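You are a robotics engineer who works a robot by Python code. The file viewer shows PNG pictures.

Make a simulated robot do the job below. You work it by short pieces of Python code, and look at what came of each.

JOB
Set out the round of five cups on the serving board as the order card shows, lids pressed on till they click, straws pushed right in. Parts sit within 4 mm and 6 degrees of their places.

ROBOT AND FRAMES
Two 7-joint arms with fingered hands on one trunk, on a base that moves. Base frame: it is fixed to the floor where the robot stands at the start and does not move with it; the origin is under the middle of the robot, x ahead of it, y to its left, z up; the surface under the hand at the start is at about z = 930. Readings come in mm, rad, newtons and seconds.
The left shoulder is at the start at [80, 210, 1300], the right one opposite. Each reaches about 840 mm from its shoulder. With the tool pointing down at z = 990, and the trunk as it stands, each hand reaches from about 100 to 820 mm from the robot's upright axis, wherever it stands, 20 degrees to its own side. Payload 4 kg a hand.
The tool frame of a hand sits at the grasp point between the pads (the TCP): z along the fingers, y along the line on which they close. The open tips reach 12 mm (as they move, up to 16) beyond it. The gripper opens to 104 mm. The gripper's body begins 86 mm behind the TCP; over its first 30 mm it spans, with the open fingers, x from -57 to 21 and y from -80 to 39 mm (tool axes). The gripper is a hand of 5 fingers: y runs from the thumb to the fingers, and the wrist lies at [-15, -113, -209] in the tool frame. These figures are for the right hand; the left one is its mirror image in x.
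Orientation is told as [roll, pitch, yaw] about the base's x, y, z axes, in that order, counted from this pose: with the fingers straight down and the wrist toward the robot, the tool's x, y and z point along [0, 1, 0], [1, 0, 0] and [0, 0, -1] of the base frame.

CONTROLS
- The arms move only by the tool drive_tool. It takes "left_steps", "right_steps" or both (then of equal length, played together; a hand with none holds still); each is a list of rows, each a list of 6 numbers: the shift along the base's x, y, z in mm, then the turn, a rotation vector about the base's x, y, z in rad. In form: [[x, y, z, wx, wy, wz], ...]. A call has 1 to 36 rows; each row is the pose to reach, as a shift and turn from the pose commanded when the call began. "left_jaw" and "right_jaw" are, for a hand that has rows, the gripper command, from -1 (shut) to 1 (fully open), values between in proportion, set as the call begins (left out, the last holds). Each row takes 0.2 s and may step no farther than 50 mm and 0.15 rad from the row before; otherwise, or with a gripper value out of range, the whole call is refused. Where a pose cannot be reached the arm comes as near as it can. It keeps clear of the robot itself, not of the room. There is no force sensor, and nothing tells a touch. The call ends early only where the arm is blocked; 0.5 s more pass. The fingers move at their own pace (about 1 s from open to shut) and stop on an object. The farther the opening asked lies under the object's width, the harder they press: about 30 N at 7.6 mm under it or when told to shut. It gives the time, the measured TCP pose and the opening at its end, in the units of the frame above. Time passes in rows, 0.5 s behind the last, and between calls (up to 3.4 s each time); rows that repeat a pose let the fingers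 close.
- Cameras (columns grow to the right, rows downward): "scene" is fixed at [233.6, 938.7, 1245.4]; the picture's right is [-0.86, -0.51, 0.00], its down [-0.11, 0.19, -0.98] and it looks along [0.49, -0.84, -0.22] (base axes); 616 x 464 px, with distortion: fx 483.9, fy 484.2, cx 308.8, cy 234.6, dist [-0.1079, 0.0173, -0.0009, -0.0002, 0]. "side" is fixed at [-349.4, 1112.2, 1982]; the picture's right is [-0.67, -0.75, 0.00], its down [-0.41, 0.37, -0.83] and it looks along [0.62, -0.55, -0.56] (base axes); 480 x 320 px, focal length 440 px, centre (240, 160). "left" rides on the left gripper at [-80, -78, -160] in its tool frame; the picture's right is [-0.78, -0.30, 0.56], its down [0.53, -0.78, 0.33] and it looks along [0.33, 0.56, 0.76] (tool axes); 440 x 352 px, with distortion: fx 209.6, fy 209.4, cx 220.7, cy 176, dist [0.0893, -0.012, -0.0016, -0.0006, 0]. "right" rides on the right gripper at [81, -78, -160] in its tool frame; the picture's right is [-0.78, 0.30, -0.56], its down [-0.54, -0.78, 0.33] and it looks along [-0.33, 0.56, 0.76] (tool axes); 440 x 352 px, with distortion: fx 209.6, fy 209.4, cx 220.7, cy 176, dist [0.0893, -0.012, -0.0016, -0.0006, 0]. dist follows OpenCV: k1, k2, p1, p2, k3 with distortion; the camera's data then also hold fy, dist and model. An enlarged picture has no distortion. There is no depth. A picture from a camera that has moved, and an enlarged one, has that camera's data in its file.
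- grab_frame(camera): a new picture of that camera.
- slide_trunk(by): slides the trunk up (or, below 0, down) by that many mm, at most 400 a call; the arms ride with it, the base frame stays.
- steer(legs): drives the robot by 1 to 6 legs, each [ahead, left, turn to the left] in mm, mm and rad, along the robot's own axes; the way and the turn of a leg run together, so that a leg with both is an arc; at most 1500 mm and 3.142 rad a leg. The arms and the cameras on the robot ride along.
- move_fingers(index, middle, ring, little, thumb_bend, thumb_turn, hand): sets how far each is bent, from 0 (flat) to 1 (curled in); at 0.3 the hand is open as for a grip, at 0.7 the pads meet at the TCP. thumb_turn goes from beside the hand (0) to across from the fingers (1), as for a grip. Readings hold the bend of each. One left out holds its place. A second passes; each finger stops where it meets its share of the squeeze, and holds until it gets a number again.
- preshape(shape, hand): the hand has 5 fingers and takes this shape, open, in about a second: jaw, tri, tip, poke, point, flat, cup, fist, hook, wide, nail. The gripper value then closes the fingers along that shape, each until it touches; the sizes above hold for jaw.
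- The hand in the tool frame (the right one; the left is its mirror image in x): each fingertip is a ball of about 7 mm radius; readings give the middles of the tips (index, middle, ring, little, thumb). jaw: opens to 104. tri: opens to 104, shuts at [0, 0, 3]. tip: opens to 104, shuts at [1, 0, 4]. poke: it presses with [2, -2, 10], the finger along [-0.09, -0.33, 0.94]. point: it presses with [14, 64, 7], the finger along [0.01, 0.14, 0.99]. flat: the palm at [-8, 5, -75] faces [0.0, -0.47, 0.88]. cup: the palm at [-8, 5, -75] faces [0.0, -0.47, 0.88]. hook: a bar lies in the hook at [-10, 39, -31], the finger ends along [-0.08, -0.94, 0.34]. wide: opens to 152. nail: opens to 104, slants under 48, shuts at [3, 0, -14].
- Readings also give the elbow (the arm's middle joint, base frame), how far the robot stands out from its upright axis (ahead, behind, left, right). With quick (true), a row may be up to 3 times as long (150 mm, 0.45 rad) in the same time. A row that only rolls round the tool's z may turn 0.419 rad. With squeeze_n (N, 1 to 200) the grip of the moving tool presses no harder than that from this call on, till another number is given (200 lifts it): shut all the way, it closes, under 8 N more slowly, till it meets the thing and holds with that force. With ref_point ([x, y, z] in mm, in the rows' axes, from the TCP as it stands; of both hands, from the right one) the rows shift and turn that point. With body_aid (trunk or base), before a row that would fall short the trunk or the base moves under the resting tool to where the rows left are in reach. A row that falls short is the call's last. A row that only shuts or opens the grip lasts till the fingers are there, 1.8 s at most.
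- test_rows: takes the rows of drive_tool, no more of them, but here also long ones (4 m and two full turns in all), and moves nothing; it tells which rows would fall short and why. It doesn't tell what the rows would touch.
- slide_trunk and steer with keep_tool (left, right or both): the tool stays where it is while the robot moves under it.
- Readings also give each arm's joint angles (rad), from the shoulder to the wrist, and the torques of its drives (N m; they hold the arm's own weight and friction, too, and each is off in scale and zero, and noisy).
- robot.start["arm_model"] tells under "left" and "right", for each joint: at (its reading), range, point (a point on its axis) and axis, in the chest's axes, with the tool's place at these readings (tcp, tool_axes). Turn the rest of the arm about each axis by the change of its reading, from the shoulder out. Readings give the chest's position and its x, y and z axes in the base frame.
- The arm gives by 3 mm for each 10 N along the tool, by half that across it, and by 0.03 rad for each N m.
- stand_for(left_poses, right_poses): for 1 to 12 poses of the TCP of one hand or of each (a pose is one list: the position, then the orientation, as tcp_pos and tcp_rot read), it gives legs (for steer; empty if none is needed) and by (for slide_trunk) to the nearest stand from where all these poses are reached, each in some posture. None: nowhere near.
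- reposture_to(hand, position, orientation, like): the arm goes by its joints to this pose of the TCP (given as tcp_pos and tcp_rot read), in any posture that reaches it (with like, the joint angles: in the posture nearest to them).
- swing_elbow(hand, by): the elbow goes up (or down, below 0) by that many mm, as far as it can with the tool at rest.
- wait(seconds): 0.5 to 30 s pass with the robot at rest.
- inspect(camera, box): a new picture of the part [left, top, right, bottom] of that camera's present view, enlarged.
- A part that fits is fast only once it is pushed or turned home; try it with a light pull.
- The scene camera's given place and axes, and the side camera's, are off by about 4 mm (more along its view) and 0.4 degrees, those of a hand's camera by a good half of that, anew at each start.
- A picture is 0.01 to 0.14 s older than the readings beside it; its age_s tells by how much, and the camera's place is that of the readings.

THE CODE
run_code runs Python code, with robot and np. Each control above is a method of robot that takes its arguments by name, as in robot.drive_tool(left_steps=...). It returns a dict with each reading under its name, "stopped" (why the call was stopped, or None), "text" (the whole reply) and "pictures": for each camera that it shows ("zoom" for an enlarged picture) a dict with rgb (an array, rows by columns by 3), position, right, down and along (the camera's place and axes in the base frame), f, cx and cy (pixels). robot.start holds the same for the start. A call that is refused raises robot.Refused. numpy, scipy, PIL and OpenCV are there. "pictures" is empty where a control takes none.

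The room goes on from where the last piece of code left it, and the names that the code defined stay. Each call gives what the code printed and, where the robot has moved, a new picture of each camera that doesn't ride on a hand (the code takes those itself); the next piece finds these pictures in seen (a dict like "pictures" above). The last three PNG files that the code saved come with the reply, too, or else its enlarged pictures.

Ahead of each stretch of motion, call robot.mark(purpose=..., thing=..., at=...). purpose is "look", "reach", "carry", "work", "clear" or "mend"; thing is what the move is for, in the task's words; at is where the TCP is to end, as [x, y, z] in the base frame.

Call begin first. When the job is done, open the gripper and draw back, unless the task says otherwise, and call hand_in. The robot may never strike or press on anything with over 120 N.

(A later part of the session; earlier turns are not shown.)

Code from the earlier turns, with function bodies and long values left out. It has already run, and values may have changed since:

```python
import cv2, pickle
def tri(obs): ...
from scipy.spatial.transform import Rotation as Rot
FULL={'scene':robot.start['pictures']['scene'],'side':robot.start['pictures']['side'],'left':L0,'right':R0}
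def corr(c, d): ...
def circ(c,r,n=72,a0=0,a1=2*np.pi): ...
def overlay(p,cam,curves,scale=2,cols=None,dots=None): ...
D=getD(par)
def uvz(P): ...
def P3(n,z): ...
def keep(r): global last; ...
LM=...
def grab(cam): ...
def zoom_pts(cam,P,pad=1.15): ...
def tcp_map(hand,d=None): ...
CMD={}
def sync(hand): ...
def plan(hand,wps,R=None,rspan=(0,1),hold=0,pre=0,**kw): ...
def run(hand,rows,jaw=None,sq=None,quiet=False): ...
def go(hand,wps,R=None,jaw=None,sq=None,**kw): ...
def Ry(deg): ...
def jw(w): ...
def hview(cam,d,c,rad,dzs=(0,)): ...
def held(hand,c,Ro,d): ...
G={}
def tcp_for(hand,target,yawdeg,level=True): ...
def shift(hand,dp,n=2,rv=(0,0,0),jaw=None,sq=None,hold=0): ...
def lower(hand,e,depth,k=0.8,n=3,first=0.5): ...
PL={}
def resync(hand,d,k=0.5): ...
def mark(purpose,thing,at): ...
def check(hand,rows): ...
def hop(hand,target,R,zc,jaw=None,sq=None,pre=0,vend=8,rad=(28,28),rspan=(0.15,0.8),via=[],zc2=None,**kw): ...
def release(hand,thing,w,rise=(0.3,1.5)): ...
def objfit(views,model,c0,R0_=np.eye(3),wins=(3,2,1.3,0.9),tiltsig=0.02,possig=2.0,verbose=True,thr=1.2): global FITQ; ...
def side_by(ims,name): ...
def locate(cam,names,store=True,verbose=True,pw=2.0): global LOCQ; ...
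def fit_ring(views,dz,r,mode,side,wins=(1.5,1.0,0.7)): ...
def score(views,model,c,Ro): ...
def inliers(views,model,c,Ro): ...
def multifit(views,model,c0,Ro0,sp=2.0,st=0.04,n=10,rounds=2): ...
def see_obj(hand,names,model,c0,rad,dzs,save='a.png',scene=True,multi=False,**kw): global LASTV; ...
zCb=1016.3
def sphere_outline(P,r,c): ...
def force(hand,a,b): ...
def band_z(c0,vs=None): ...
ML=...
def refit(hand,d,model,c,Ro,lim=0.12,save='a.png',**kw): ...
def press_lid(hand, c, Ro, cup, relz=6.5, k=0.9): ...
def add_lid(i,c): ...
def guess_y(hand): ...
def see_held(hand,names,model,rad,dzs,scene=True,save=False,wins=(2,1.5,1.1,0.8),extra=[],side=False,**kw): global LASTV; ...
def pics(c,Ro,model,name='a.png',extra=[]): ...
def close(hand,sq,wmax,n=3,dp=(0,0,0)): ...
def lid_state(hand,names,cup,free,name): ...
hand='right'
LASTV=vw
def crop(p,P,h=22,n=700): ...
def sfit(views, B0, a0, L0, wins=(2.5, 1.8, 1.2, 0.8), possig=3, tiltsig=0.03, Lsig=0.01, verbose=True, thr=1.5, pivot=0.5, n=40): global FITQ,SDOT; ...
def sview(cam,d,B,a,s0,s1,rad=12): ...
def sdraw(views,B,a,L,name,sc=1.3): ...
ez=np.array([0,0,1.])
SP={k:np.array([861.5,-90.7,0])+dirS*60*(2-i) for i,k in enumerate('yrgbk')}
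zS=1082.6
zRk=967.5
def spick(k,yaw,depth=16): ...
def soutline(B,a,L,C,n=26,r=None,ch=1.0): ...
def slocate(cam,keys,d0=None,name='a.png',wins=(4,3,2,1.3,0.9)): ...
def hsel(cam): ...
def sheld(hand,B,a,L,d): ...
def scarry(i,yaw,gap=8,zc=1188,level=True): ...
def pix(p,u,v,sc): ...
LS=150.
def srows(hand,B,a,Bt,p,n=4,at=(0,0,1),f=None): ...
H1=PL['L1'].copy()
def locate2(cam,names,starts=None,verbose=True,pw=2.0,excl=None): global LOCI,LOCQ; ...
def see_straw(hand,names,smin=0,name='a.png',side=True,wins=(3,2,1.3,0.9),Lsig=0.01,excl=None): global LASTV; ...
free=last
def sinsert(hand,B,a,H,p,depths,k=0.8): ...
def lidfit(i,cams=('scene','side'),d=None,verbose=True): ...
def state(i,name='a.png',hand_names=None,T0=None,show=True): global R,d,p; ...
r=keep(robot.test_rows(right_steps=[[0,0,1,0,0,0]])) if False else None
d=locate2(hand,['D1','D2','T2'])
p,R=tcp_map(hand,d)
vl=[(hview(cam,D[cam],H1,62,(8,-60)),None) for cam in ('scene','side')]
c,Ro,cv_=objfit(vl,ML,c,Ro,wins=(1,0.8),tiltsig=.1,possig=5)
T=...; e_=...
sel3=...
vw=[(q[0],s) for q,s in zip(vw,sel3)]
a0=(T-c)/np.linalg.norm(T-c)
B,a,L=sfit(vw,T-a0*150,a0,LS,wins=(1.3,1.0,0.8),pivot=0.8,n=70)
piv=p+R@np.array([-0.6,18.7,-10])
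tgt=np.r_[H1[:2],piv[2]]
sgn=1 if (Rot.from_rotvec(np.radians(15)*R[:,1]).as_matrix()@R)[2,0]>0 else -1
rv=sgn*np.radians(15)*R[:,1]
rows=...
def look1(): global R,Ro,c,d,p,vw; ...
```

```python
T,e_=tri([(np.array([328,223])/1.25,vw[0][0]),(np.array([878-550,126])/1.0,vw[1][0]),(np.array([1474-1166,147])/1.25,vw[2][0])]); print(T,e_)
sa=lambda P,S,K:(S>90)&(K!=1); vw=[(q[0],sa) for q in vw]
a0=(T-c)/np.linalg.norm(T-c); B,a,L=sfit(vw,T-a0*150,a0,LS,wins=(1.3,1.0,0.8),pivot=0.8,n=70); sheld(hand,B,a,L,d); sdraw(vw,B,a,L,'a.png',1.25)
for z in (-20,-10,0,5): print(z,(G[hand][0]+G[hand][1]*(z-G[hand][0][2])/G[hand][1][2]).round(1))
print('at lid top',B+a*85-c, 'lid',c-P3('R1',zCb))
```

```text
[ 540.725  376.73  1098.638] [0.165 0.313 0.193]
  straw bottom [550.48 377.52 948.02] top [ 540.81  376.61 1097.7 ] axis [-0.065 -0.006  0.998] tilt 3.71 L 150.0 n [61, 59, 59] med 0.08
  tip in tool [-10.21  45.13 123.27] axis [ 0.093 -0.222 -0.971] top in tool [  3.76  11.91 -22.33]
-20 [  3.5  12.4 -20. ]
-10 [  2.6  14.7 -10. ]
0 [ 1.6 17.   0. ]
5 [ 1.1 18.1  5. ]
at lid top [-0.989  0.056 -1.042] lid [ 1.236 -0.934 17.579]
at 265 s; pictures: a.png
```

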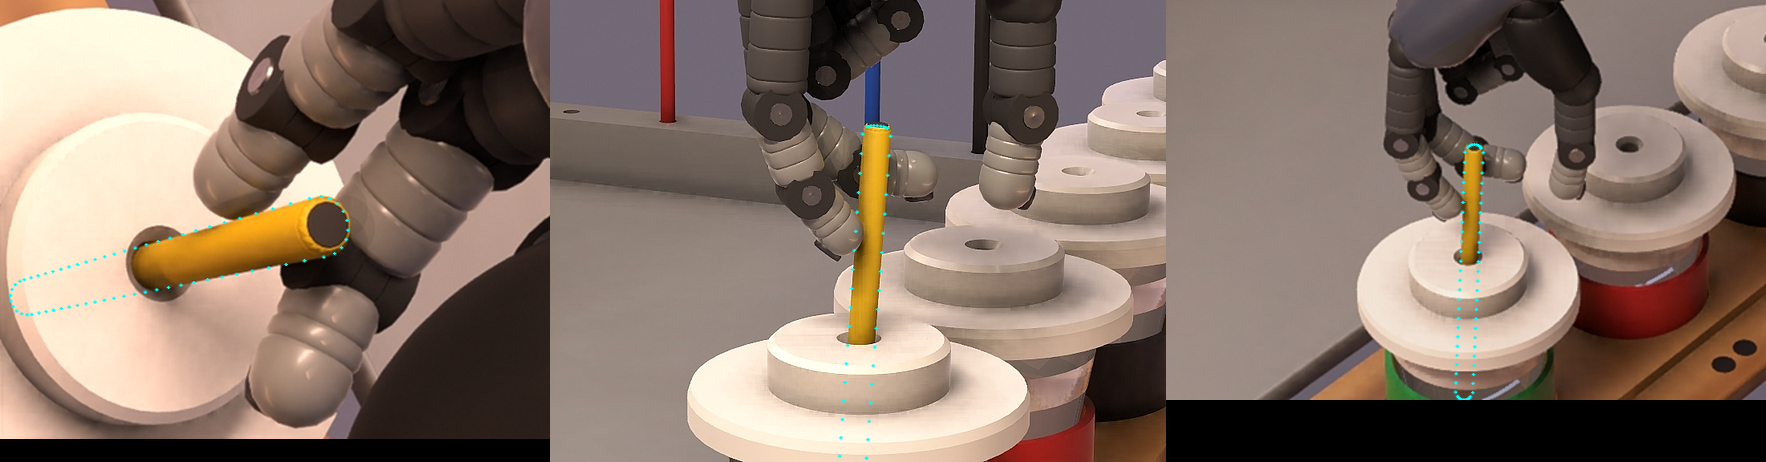

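```python
mark('mend','yellow straw',[546,377,1083])
r=keep(robot.preshape(shape='tip',hand='right')); print(r['right_bend'],r['right_fingertips'],r['right_gripper_width'],r['right_tcp_pos'])
c,Ro=state(1); d=locate2(hand,['D1','D2','T2']); p,R=tcp_map(hand,d)
vw=[(sview(hand,d,H1-85*ez,ez,85,155,22),sa),(sview('scene',D['scene'],H1-85*ez,ez,60,175,10),sa),(sview('side',D['side'],H1-85*ez,ez,80,155,10),sa)]
B,a,L=sfit(vw,B,a,LS,wins=(3,2,1.3,1.0,0.8),pivot=0.6,n=70,tiltsig=0.1); sheld(hand,B,a,L,d); sdraw(vw,B,a,L,'a.png',1.25)
side_by([overlay(hview('scene',D['scene'],p,60,(70,-25)),None,[],1.4),cv2.resize(FULL['right']['rgb'],None,fx=1.9,fy=1.9)],'b.png')
```

```text
[0.33, 0.92, 0.96, 0.97, 0.33, 0.97] [[0.5, 54.8, 4.5], [-9.0, -3.9, -46.5], [-25.1, -7.4, -56.9], [-35.6, -7.9, -62.6], [-0.6, -58.3, 1.5]] 95.3 [531.6, 364.9, 1078.1]
  lid 1 off [-0.2  -0.77 -0.06] axis [ 0. -0.  1.] q 0.06
  locate right ['D1', 'D2', 'T2'] n 152 med 0.05 d [-0.88  0.06 -4.68] [-0.12  0.07 -0.07]
  straw bottom [550.37 377.62 948.3 ] top [ 540.92  376.47 1097.99] axis [-0.063 -0.008  0.998] tilt 3.64 L 150.0 n [61, 61, 61] med 0.08
  tip in tool [-10.16  45.12 123.37] axis [ 0.09  -0.221 -0.971] top in tool [  3.31  12.04 -22.32]
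at 271 s; pictures: scene, side, a.png, b.png
```

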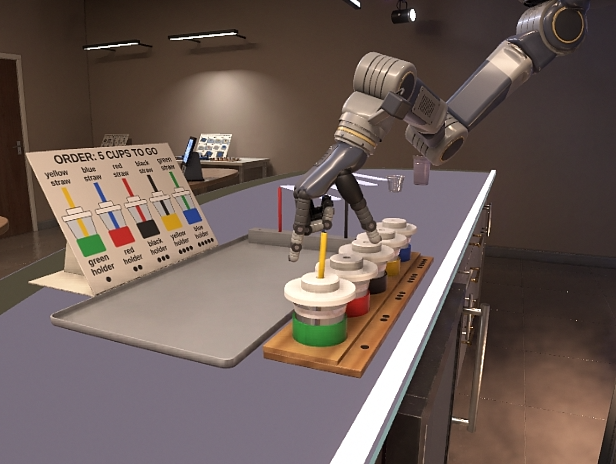

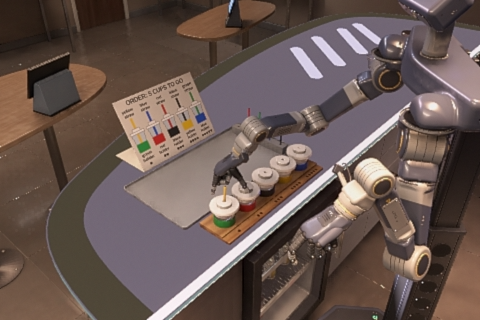

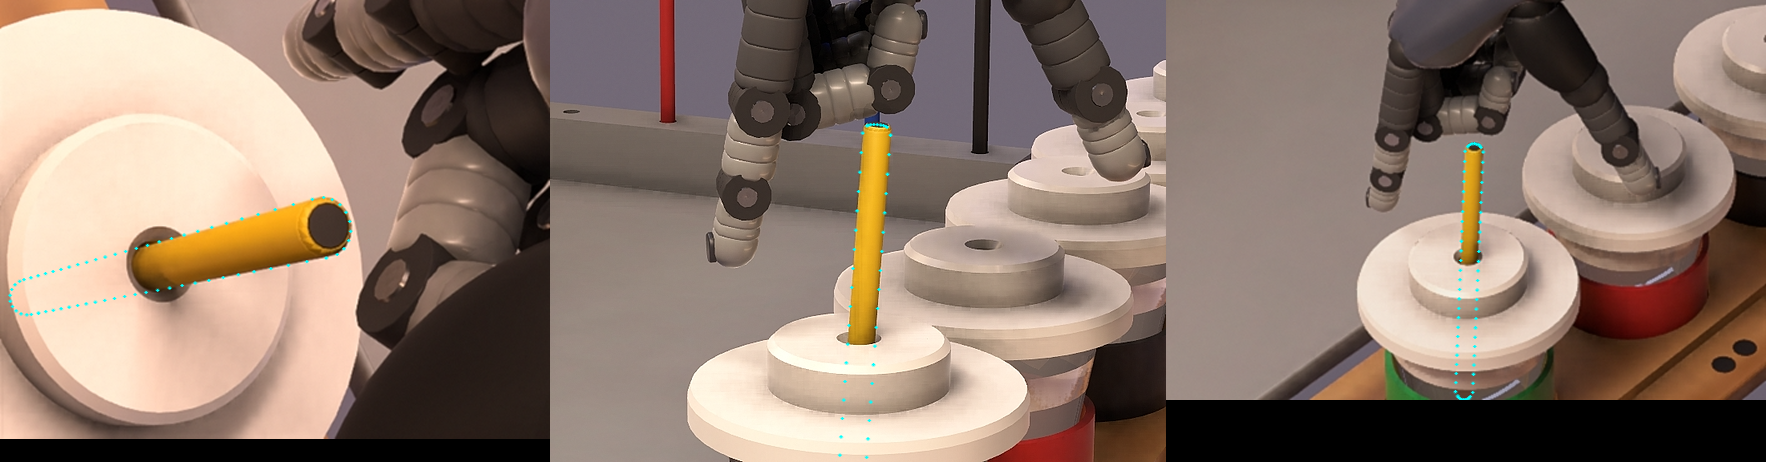

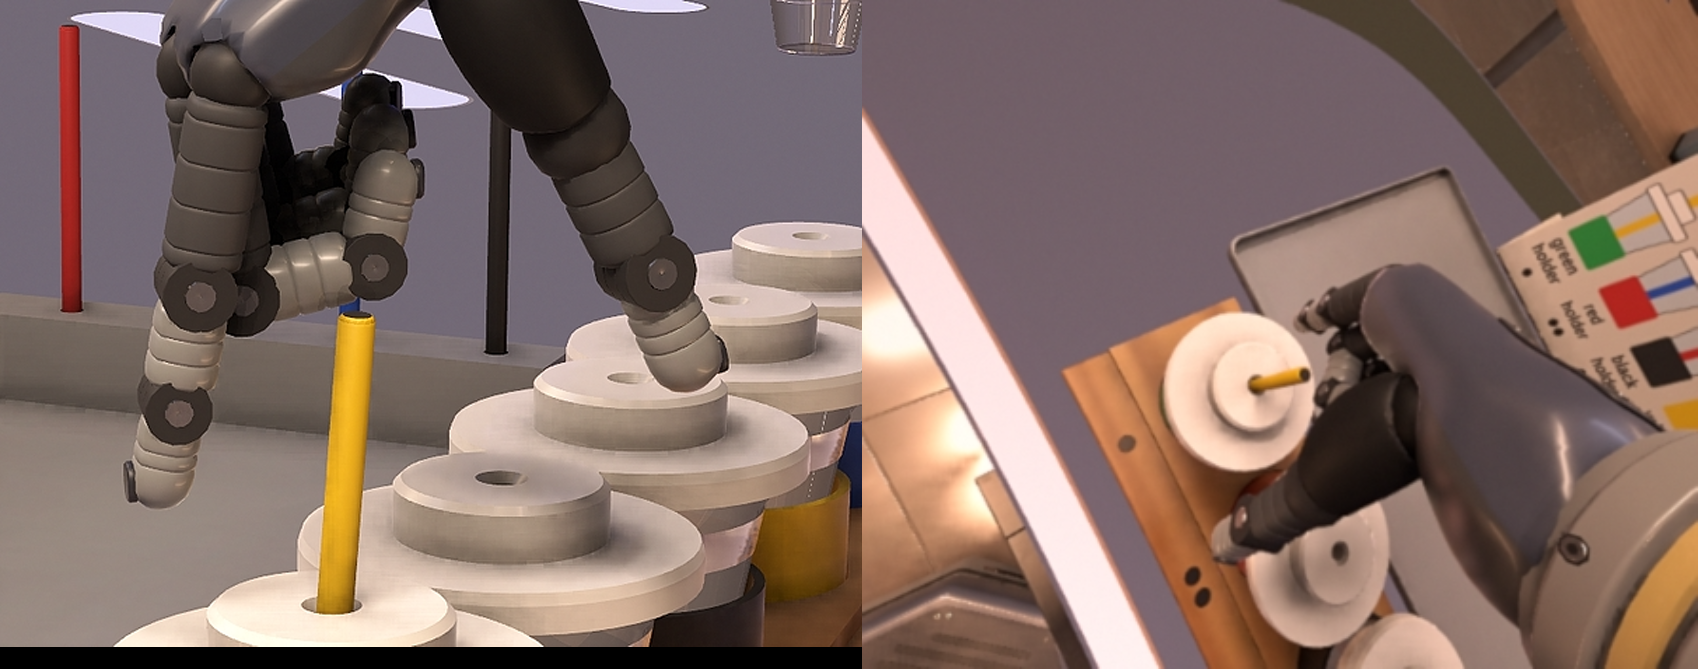

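```python
def Ralign(yaw,a): 
    rv=np.cross(ez,a); return Rot.from_rotvec(rv).as_matrix()@Ry(yaw)
resync(hand,d)
Rt=Ralign(35,a); T=B+a*LS; pt=T-Rt@np.array([0.5,0,-13]); print(pt,p)
rows=plan(hand,[CMD[hand][0]+[0,0,5],pt],Rt,rad=8,acc=5,vend=4,nmin=4); print(np.array(rows).round(2)); check(hand,rows); run(hand,rows,jaw=jw(24)); print(last['right_fingertips'])
d=locate2(hand,['D1','D2','T2']); p,R=tcp_map(hand,d); grab('scene'); grab('side')
sb=lambda P,S,K:((S>90)&(S<118))|(K==2)
vw=[(sview(hand,d,B,a,85,155,22),lambda P,S,K:((S>90)&(S<100))|(S>125)),(sview('scene',D['scene'],B,a,60,175,10),sb),(sview('side',D['side'],B,a,80,155,10),sb)]
B,a,L=sfit(vw,B,a,LS,wins=(2,1.3,1.0,0.8),pivot=0.6,n=70,tiltsig=0.1); sheld(hand,B,a,L,d); sdraw(vw,B,a,L,'a.png',1.25)
for z in (4,): print(z,(G[hand][0]+G[hand][1]*(z-G[hand][0][2])/G[hand][1][2]).round(1))
```

```text
map tcp [ 530.55  364.53 1077.89] rpy deg [ 3.17  9.75 41.49] off cmd [-0.55 -0.22 -0.07] [ 0.05 -0.28 -0.06]
[ 542.073  376.201 1085.038] [ 530.549  364.535 1077.887]
[[ 0.14  0.14  1.81  0.01 -0.02  0.  ]
 [ 2.75  2.83  5.12  0.03 -0.08  0.01]
 [ 7.35  7.55  6.38  0.06 -0.16  0.02]
 [10.23 10.51  6.92  0.07 -0.21  0.02]
 [11.25 11.56  7.12  0.08 -0.23  0.02]]
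t 274.9 rows 5 stop None tcp [542.5, 377.2, 1085.1] err [0.427 0.999 0.062] rot [-0.034, -0.053, 0.743] w 25.8 elbow uvz [  67.  488. 1217.]
[[0.2, 20.8, 4.0], [-9.2, -3.1, -47.1], [-24.3, -6.8, -55.3], [-35.8, -7.9, -61.9], [-0.3, -22.3, 3.3]]
  locate right ['D1', 'T2'] n 102 med 0.05 d [-3.1  -0.26 -5.95] [-0.13  0.04 -0.06]
  straw bottom [549.35 377.69 948.03] top [ 541.37  376.54 1097.81] axis [-0.053 -0.008  0.999] tilt 3.08 L 150.0 n [37, 33, 33] med 0.10
  tip in tool [  0.61  -0.79 136.61] axis [-0.004  0.008 -1.   ] top in tool [ -0.05   0.43 -13.39]
4 [0.  0.3 4. ]
at 275 s; pictures: scene, side, a.png
```

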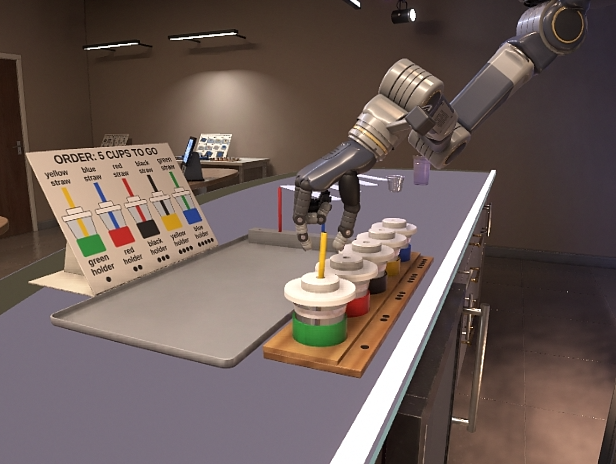

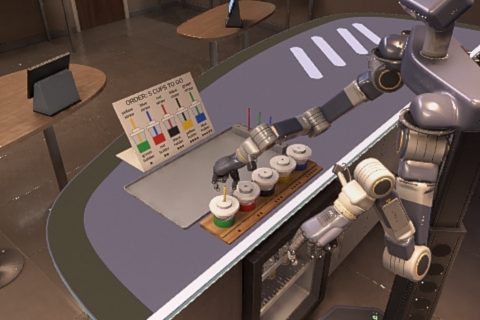

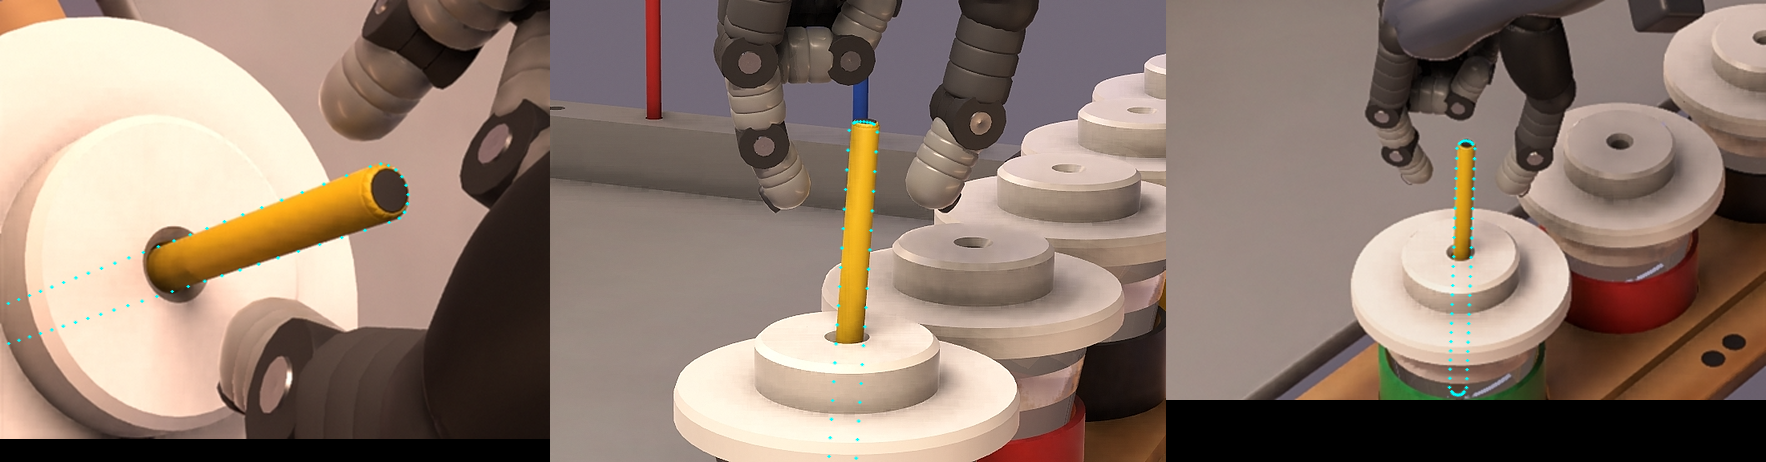

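```python
r=close(hand,9,10,n=3)
def see_in(names,i,name='a.png',smin=90):
    global LASTV
    d=locate2(hand,names,excl=f'T{i}'); p,R=tcp_map(hand,d); B0=p+R@G[hand][0]; a0=R@G[hand][1]; grab('scene'); grab('side'); sg=G[hand][0][2]-4
    vw=[(sview(hand,d,B0,a0,smin-5,155,16),lambda P,S,K:((S>smin)&(S<sg-35))|(S>sg+9)),(sview('scene',D['scene'],B0,a0,smin-25,170,10),lambda P,S,K:((S>smin)&(S<sg-10))|(K==2)),(sview('side',D['side'],B0,a0,smin-10,155,10),lambda P,S,K:((S>smin)&(S<sg-14))|(K==2))]
    LASTV=vw; B,a,L=sfit(vw,B0,a0,LS,wins=(3,2,1.3,1.0,0.8),pivot=0.75,n=70,tiltsig=0.06); sheld(hand,B,a,L,d)
    if name: sdraw(vw,B,a,L,name,1.25)
    return d,p,B,a
d,p,B,a=see_in(['D1','D2','T2','T1'],1); c,Ro=state(1)
```

```text
t 276.7 rows 3 stop None tcp [542.3, 376.9, 1085.0] err [ 0.227  0.699 -0.038] rot [-0.034, -0.053, 0.743] w 3.8 elbow uvz [  70.  490. 1217.]
  tips [[1.2, 7.6, 4.1], [-9.1, -2.9, -54.6], [-25.0, -6.7, -61.6], [-36.0, -6.7, -68.0], [-0.8, -11.0, 2.6]]
  locate right ['D1', 'T1', 'T2'] n 168 med 0.19 d [-2.42 -1.42 -5.76] [-0.27  0.08  0.21]
  straw bottom [548.5  376.69 949.53] top [ 540.2   377.84 1099.29] axis [-0.055  0.008  0.998] tilt 3.20 L 150.0 n [20, 37, 35] med 0.10
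  tip in tool [  0.4   -2.33 135.46] axis [ 0.01   0.016 -1.   ] top in tool [  1.93   0.04 -14.52]
  lid 1 off [-1.01 -0.87 -0.04] axis [ 0. -0.  1.] q 0.06
at 277 s; pictures: scene, side, a.png
```

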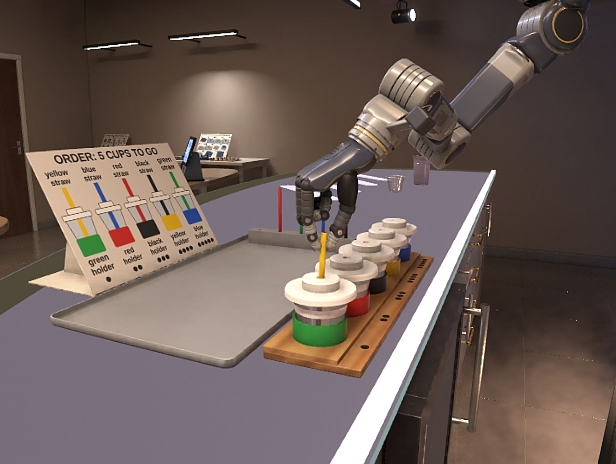

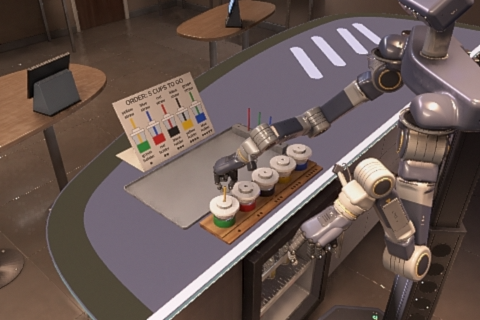

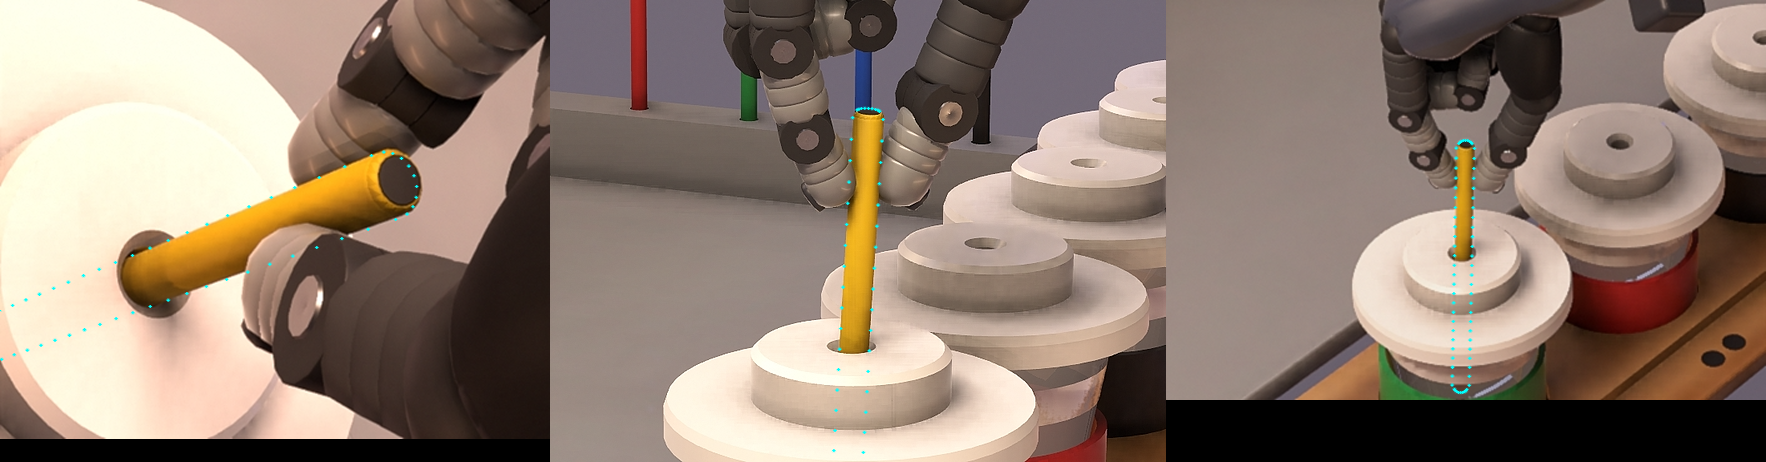

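```python
PL['L1']=c.copy(); add_lid(1,c); H1=c.copy()
d,p,B,a=see_in(['D1','D2','T2','T1'],1,name=None); free=last
Hp=B+a*85; r0=np.array(srows(hand,Hp,a,np.r_[H1[:2],Hp[2]],p,1)[0]); print(r0)
rows=[[float(q) for q in r0*f+[0,0,z,0,0,0]] for f,z in ((0.1,2),(0.6,2.5),(1,2.5),(1,0),(1,-2),(1,-4))]
mark('work','yellow straw',CMD[hand][0]+rows[-1][:3]); run(hand,rows); print(last['right_fingertips'],force(hand,free,last))
d,p,B,a=see_in(['D1','D2','T2','T1'],1); c,Ro=state(1); print('at lid',B+a*85-c)
```

```text
locate right ['D1', 'T1', 'T2'] n 173 med 0.05 d [-3.05 -0.2  -5.94] [-0.13  0.03 -0.05]
  straw bottom [549.77 376.03 949.32] top [ 540.11  377.45 1099.  ] axis [-0.064  0.009  0.998] tilt 3.73 L 150.0 n [19, 37, 33] med 0.06
  tip in tool [ -0.86  -1.01 135.21] axis [ 0.016  0.01  -1.   ] top in tool [  1.58   0.52 -14.77]
[ 4.099 -0.436  0.054  0.009  0.064 -0.   ]
t 278.4 rows 6 stop None tcp [549.0, 375.3, 1084.7] err [ 2.828 -0.465  3.609] rot [0.01, -0.011, 0.741] w 3.8 elbow uvz [  75.  490. 1218.]
[[1.2, 7.6, 4.1], [-8.9, -2.8, -55.9], [-24.5, -6.1, -63.0], [-36.9, -5.8, -69.3], [0.8, -10.0, 2.8]] [ 0.3  0.1 -3.3]
  locate right ['D1', 'D2', 'T1', 'T2'] n 188 med 0.06 d [-1.62 -0.01 -5.69] [-0.09  0.06 -0.03]
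  straw bottom [544.57 377.16 947.86] top [ 546.36  376.82 1097.85] axis [ 0.012 -0.002  1.   ] tilt 0.70 L 150.0 n [19, 37, 33] med 0.09
  tip in tool [  1.1   -1.83 134.99] axis [ 0.001  0.019 -1.   ] top in tool [  1.31   1.09 -14.98]
  lid 1 off [ 0.11  0.   -0.07] axis [ 0.001 -0.     1.   ] q 0.06
at lid [ 0.311  0.095 -0.978]
at 278 s; pictures: scene, side, a.png
```

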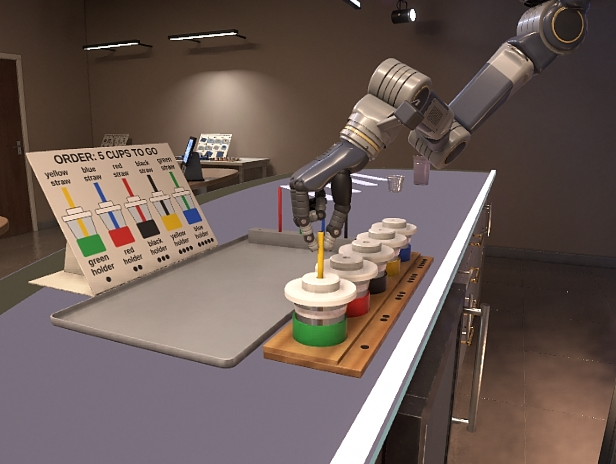

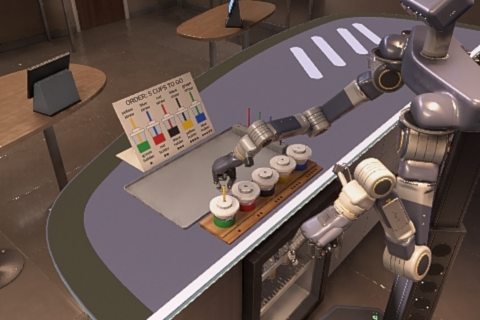

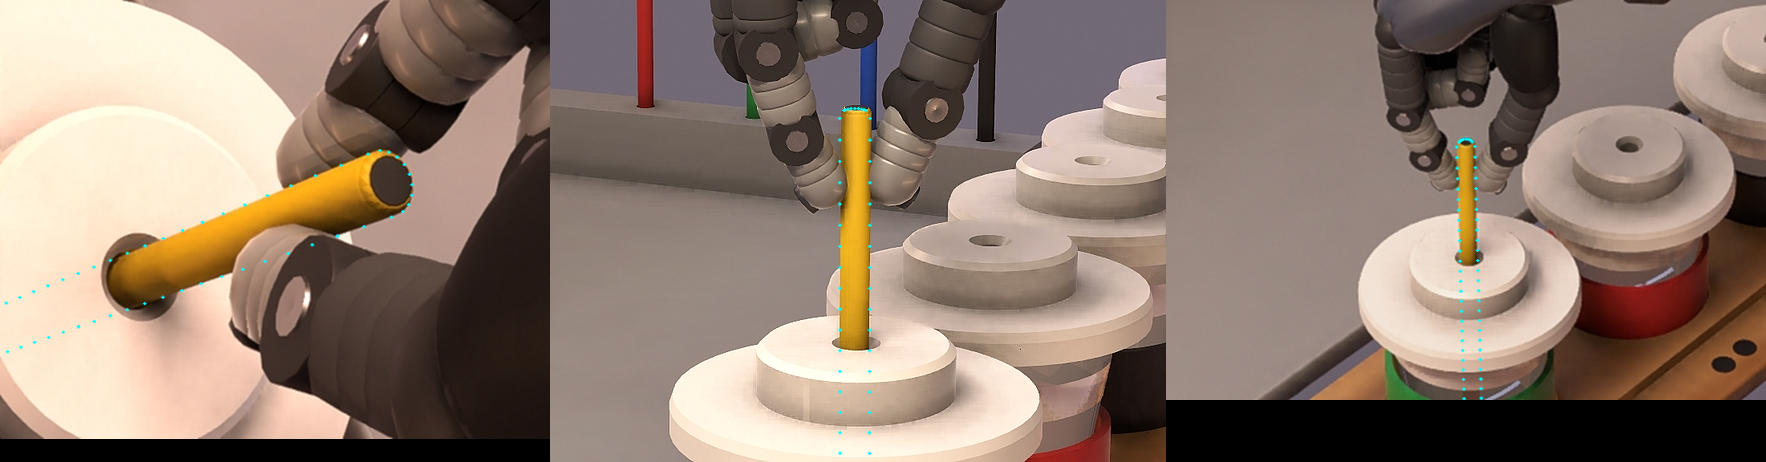

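```python
def topz(T0,pic=None):
    # height of the straw's top from the scene view (far rim of the end face)
    if pic is None: grab('scene'); pic=hview('scene',D['scene'],T0,10,(-10,10))
    return pic
pA=topz(B+a*LS); TA=B+a*LS
shift(hand,[-0.5,0,-4],2); print(last['right_fingertips'],force(hand,free,last))
d,p,B,a=see_in(['D1','D2','T2','T1'],1); c,Ro=state(1); print('at lid',B+a*85-c,'tcp',p)
pB=topz(TA); side_by([crop(pA,TA,16,600),crop(pB,TA,16,600)],'b.png')
```

```text
t 279.3 rows 2 stop None tcp [547.7, 376.4, 1082.6] err [2.028 0.635 5.509] rot [0.013, -0.014, 0.741] w 4.8 elbow uvz [  72.  487. 1218.]
[[1.4, 7.8, 3.8], [-9.5, -2.7, -58.2], [-24.3, -3.7, -66.3], [-37.9, -6.2, -70.3], [1.3, -10.2, 1.8]] [-0.   0.7 -6.7]
  locate right ['D1', 'D2', 'T1', 'T2'] n 189 med 0.06 d [-2.55 -0.82 -4.96] [-0.07 -0.02 -0.06]
  straw bottom [544.62 377.3  948.23] top [ 544.79  377.77 1098.23] axis [0.001 0.003 1.   ] tilt 0.19 L 150.0 n [19, 37, 33] med 0.11
  tip in tool [ -0.07  -1.83 133.33] axis [ 0.014  0.018 -1.   ] top in tool [  2.06   0.88 -16.63]
  lid 1 off [ 0.03  0.07 -0.09] axis [ 0. -0.  1.] q 0.06
at lid [-0.467  0.63  -0.582] tcp [ 545.581  375.983 1081.561]
at 279 s; pictures: scene, side, a.png, b.png
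```

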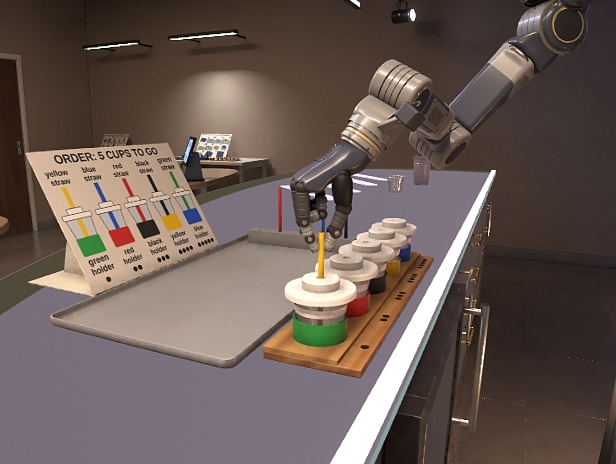

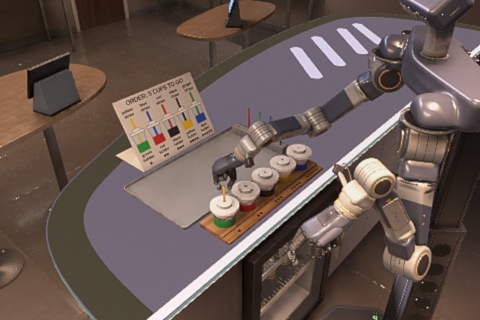

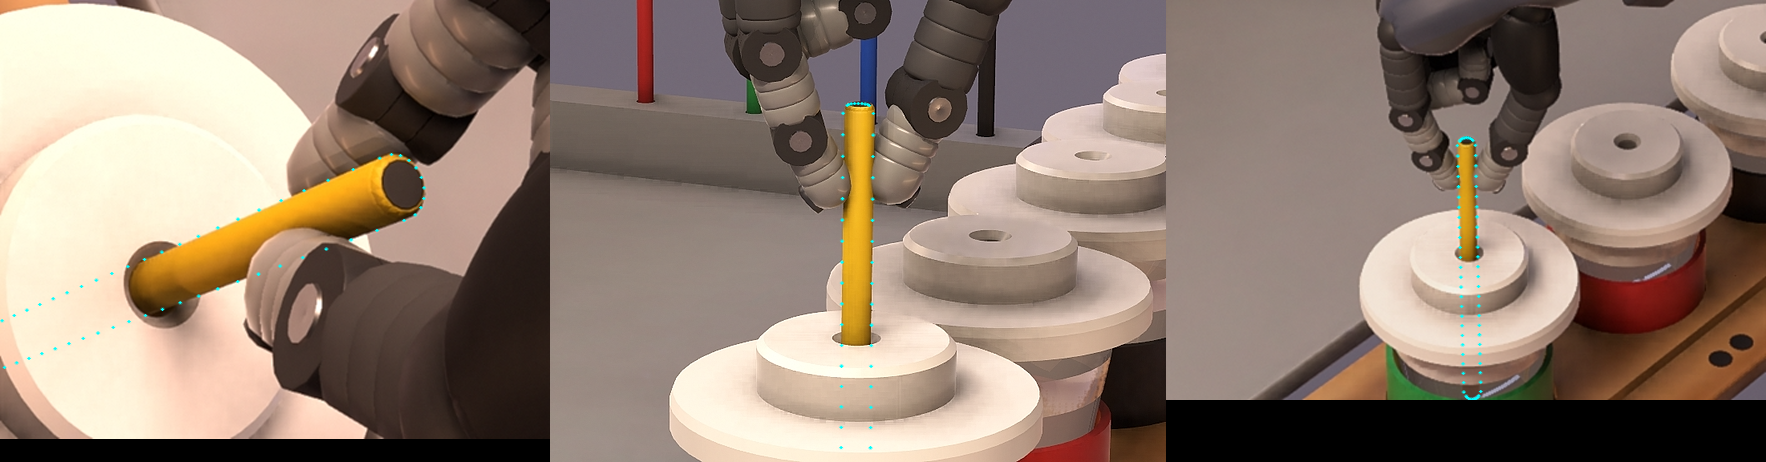

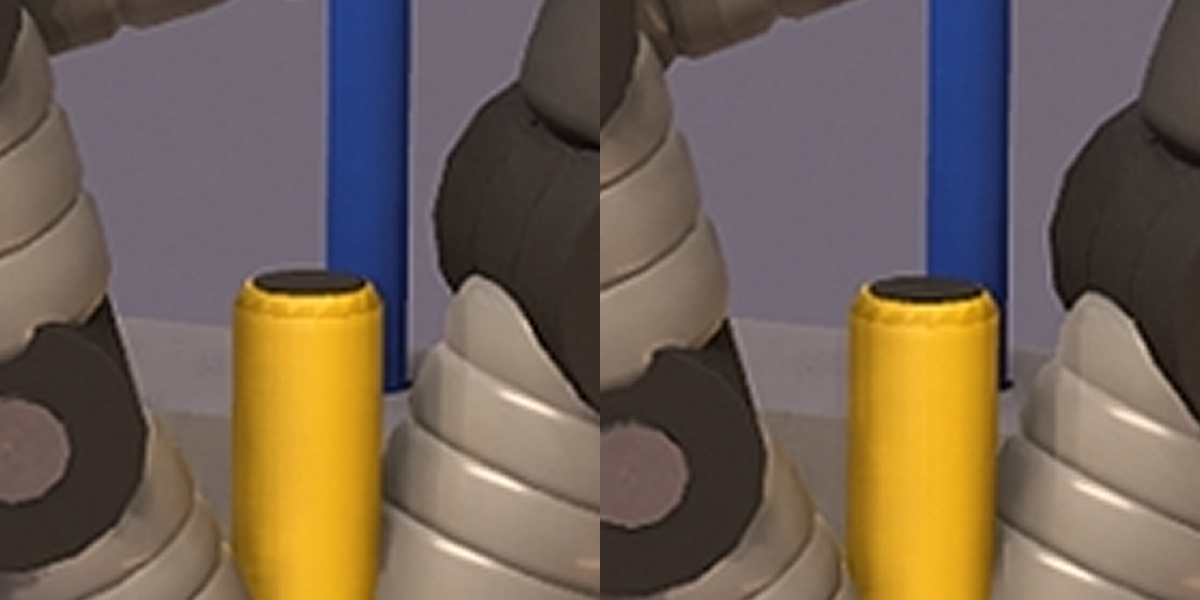

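```python
PL['S1']=(B.copy(),a.copy())
release(hand,'yellow straw',26,rise=(5,6,12,24,40))
GS=np.array([0.5,-0.5,0.])
def sreach(k,name,yaw,zc=1135):
    global d,p,R
    pt,Rt=spick(k,yaw,13); mark('reach',name,pt)
    hop(hand,pt,Rt,zc,jaw=jw(24),vend=6,rad=(25,25),rspan=(0.1,0.75)); print(last['right_fingertips'])
def scheck(k,keys):
    global d,p,R
    d=slocate(hand,keys,D[hand]+np.r_[-1.2,-0.5,0,0,0,0]); p,R=tcp_map(hand,d); t=R.T@(np.r_[SP[k][:2],zS]-p); print('tcp',p,'straw top in tool',t.round(2))
    grab('scene'); vs=hview('scene',D['scene'],p,45,(30,-20)); tips=np.array(last['right_fingertips'])[[0,4]]
    side_by([overlay(vs,None,[sphere_outline(p+R@q,7.5,vs) for q in tips]+[soutline(np.r_[SP[k][:2],1000],ez,zS-1000,vs['position'])[0]],1.3)],'b.png'); return t
sreach('b','blue straw',12); t=scheck('b','bkg')
```

```text
t 285.7 rows 20 stop None tcp [804.0, -99.6, 1070.6] err [ 1.321 -0.555  1.   ] rot [0.005, 0.002, 0.341] w 23.6 elbow uvz [ 275.  397. 1172.]
[[-0.5, 17.9, 4.1], [-8.3, -3.7, -47.8], [-24.0, -6.9, -55.6], [-36.8, -7.6, -62.3], [0.2, -19.8, 2.8]]
  slocate n 189 med 0.08 d [ 0.7  -0.26 -5.48] [-0.05  0.02 -0.07]
tcp [ 803.633 -100.825 1069.578] straw top in tool [  2.55  -0.8  -13.01]
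at 286 s; pictures: scene, side, a.png, b.png
```

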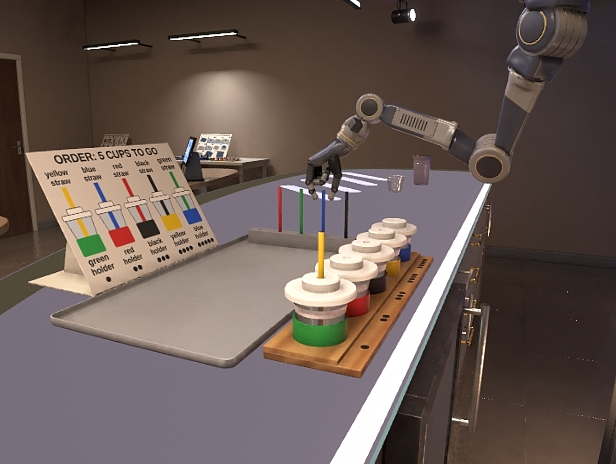

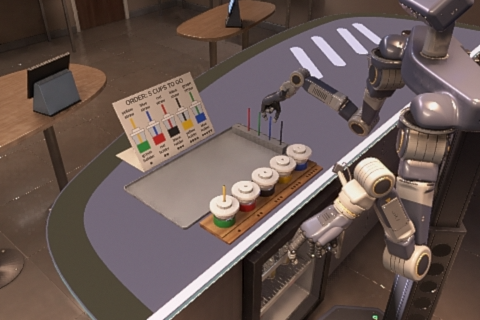

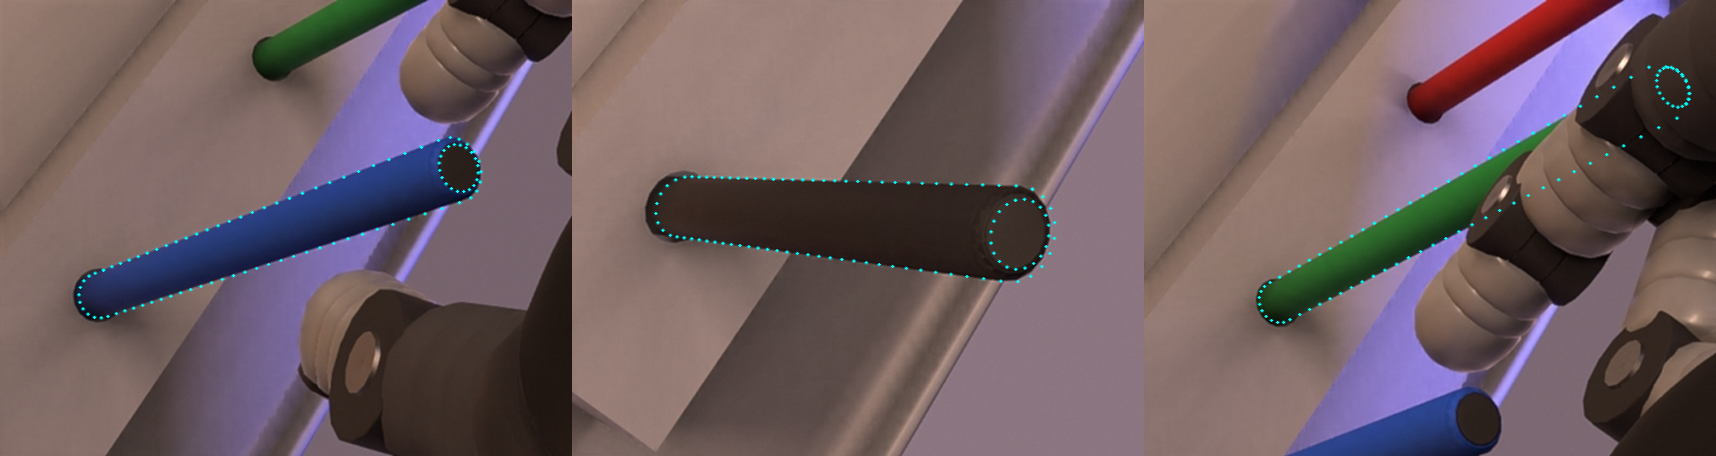

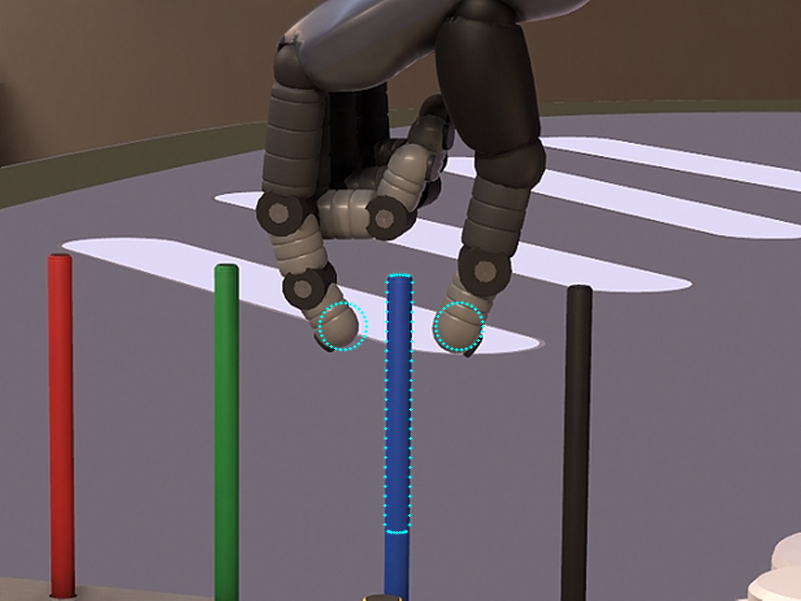

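```python
GS=np.array([0.7,-0.3,0.])
def sgrip(k,keys,t,tol=1.0,sq=8):
    global d,p,R
    for it in range(2):
        e=(t-GS)*[1,1,0]
        if abs(e[0])<=tol: break
        shift(hand,R@e,1); t=scheck(k,keys)
    e=(t-GS)*[1,1,0]; assert abs(e[0])<1.8
    r=close(hand,sq,7,n=3,dp=0.7*(R@e))
def sgot(k,keys):
    global d,p,R,B,a
    d=slocate(hand,keys,d,name=None) if keys else d; p,R=tcp_map(hand,d); B0=np.r_[SP[k][:2],zRk]; grab(hand) if not keys else None; grab('scene')
    vw=[(corr(zoom_pts(hand,np.vstack([circ(B0+ez*s,12,12) for s in (0,118)]),1.1),d),lambda P,S,K:(K!=1)&((S<62)|(S>107))),(sview('scene',D['scene'],B0,ez,0,135),lambda P,S,K:(K!=1)&((S<85)|(S>109)))]
    B,a,L=sfit(vw,B0,ez,zS-zRk,pivot=0.8,n=60); sdraw(vw,B,a,L,'a.png',1.6); B=B+a*L-a*LS; sheld(hand,B,a,LS,d); resync(hand,d)
sgrip('b','bkg',t); sgot('b','kg')
```

```text
t 286.2 rows 1 stop None tcp [802.3, -96.9, 1070.0] err [0.715 0.571 0.393] rot [0.005, 0.002, 0.343] w 23.6 elbow uvz [ 275.  397. 1172.]
  slocate n 190 med 0.08 d [-0.37  0.97 -4.62] [-0.04  0.02 -0.04]
tcp [ 802.973  -98.871 1069.665] straw top in tool [  0.48  -0.84 -12.93]
t 288.1 rows 3 stop None tcp [802.1, -98.6, 1071.2] err [ 0.819 -0.853  1.593] rot [0.005, 0.002, 0.343] w 1.3 elbow uvz [ 277.  399. 1174.]
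  tips [[2.4, 8.2, 4.6], [-8.1, -3.4, -55.0], [-25.1, -7.1, -63.0], [-36.4, -8.4, -68.4], [0.2, -10.0, 2.8]]
  slocate n 108 med 0.03 d [ 0.04  0.06 -5.14] [-0.01  0.02 -0.04]
  straw bottom [801.54 -98.93 968.16] top [ 802.76  -97.53 1083.24] axis [0.011 0.012 1.   ] tilt 0.92 L 115.1 n [75, 97] med 0.08
  tip in tool [ -0.39  -0.99 137.55] axis [ 0.011  0.014 -1.   ] top in tool [  1.33   1.16 -12.43]
  map tcp [ 802.11  -99.13 1070.81] rpy deg [ 0.2  -0.01 19.69] off cmd [ 0.82 -1.38  1.2 ] [0.2  0.06 0.28]
at 288 s; pictures: scene, side, b.png, a.png
```

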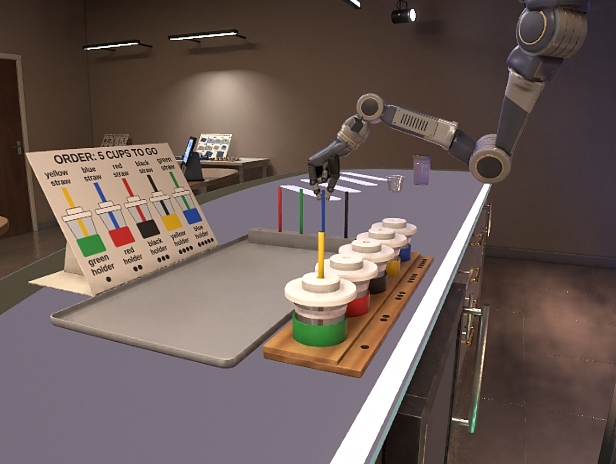

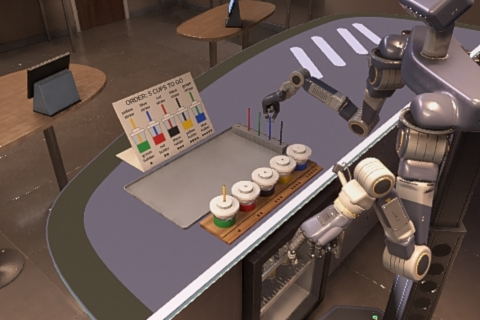

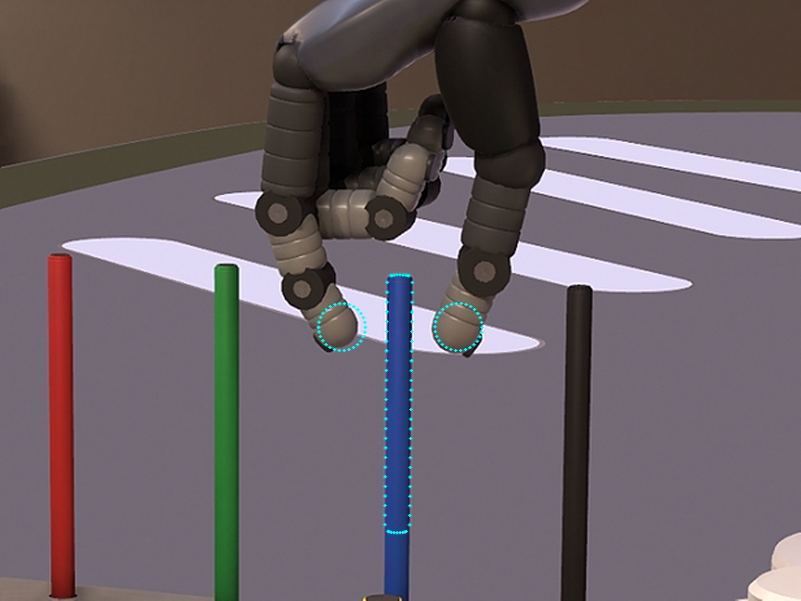

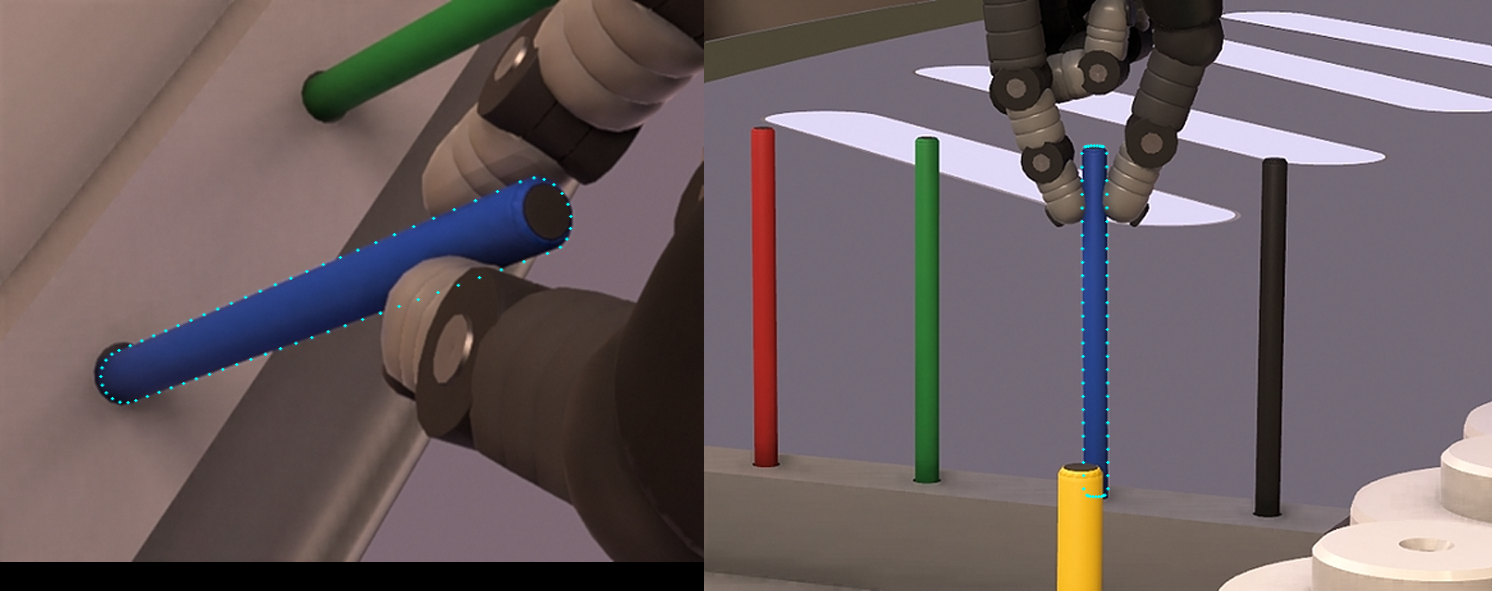

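```python
pt,Rt,rows=scarry(2,28,gap=7); check(hand,rows); print(np.array([uvz(CMD[hand][0]+r_[:3]) for r_ in rows]).round()[:7])
mark('carry','blue straw',pt); run(hand,rows); print(last['right_fingertips'])
NM=['D1','D2','D3','T1','T2','T3']; H=PL['L2'].copy()
LM['T1']=[x for x in LM['T1'] if x[1]!='rLh']
d,p,B,a=see_straw(hand,NM,wins=(4,3,2,1.3,0.9)); print('tip-hole',B-H)
```

```text
[[ 201.  782. 1076.]
 [ 201.  782. 1089.]
 [ 201.  782. 1111.]
 [ 200.  782. 1140.]
 [ 177.  773. 1167.]
 [ 142.  759. 1181.]
 [ 107.  742. 1187.]]
t 292.9 rows 19 stop None tcp [559.5, 266.0, 1179.3] err [0.476 0.988 0.849] rot [0.009, -0.015, 0.616] w 1.3 elbow uvz [ 129.  507. 1218.]
[[2.4, 8.2, 4.6], [-8.5, -2.4, -59.5], [-25.6, -4.1, -66.1], [-37.2, -5.9, -70.9], [0.2, -10.0, 2.8]]
  locate right ['D1', 'D2', 'D3', 'T1', 'T2', 'T3'] n 436 med 0.06 d [-2.66 -0.54 -5.12] [-0.07 -0.02 -0.04]
  straw bottom [ 562.24  263.22 1040.86] top [ 556.09  268.49 1190.64] axis [-0.041  0.035  0.999] tilt 3.10 L 150.0 n [54, 40, 34] med 0.18
  tip in tool [ -5.86  -1.16 138.35] axis [ 0.061  0.004 -0.998] top in tool [  3.32  -0.63 -11.37]
tip-hole [ 3.104 -3.327  6.946]
at 293 s; pictures: scene, side, a.png
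```

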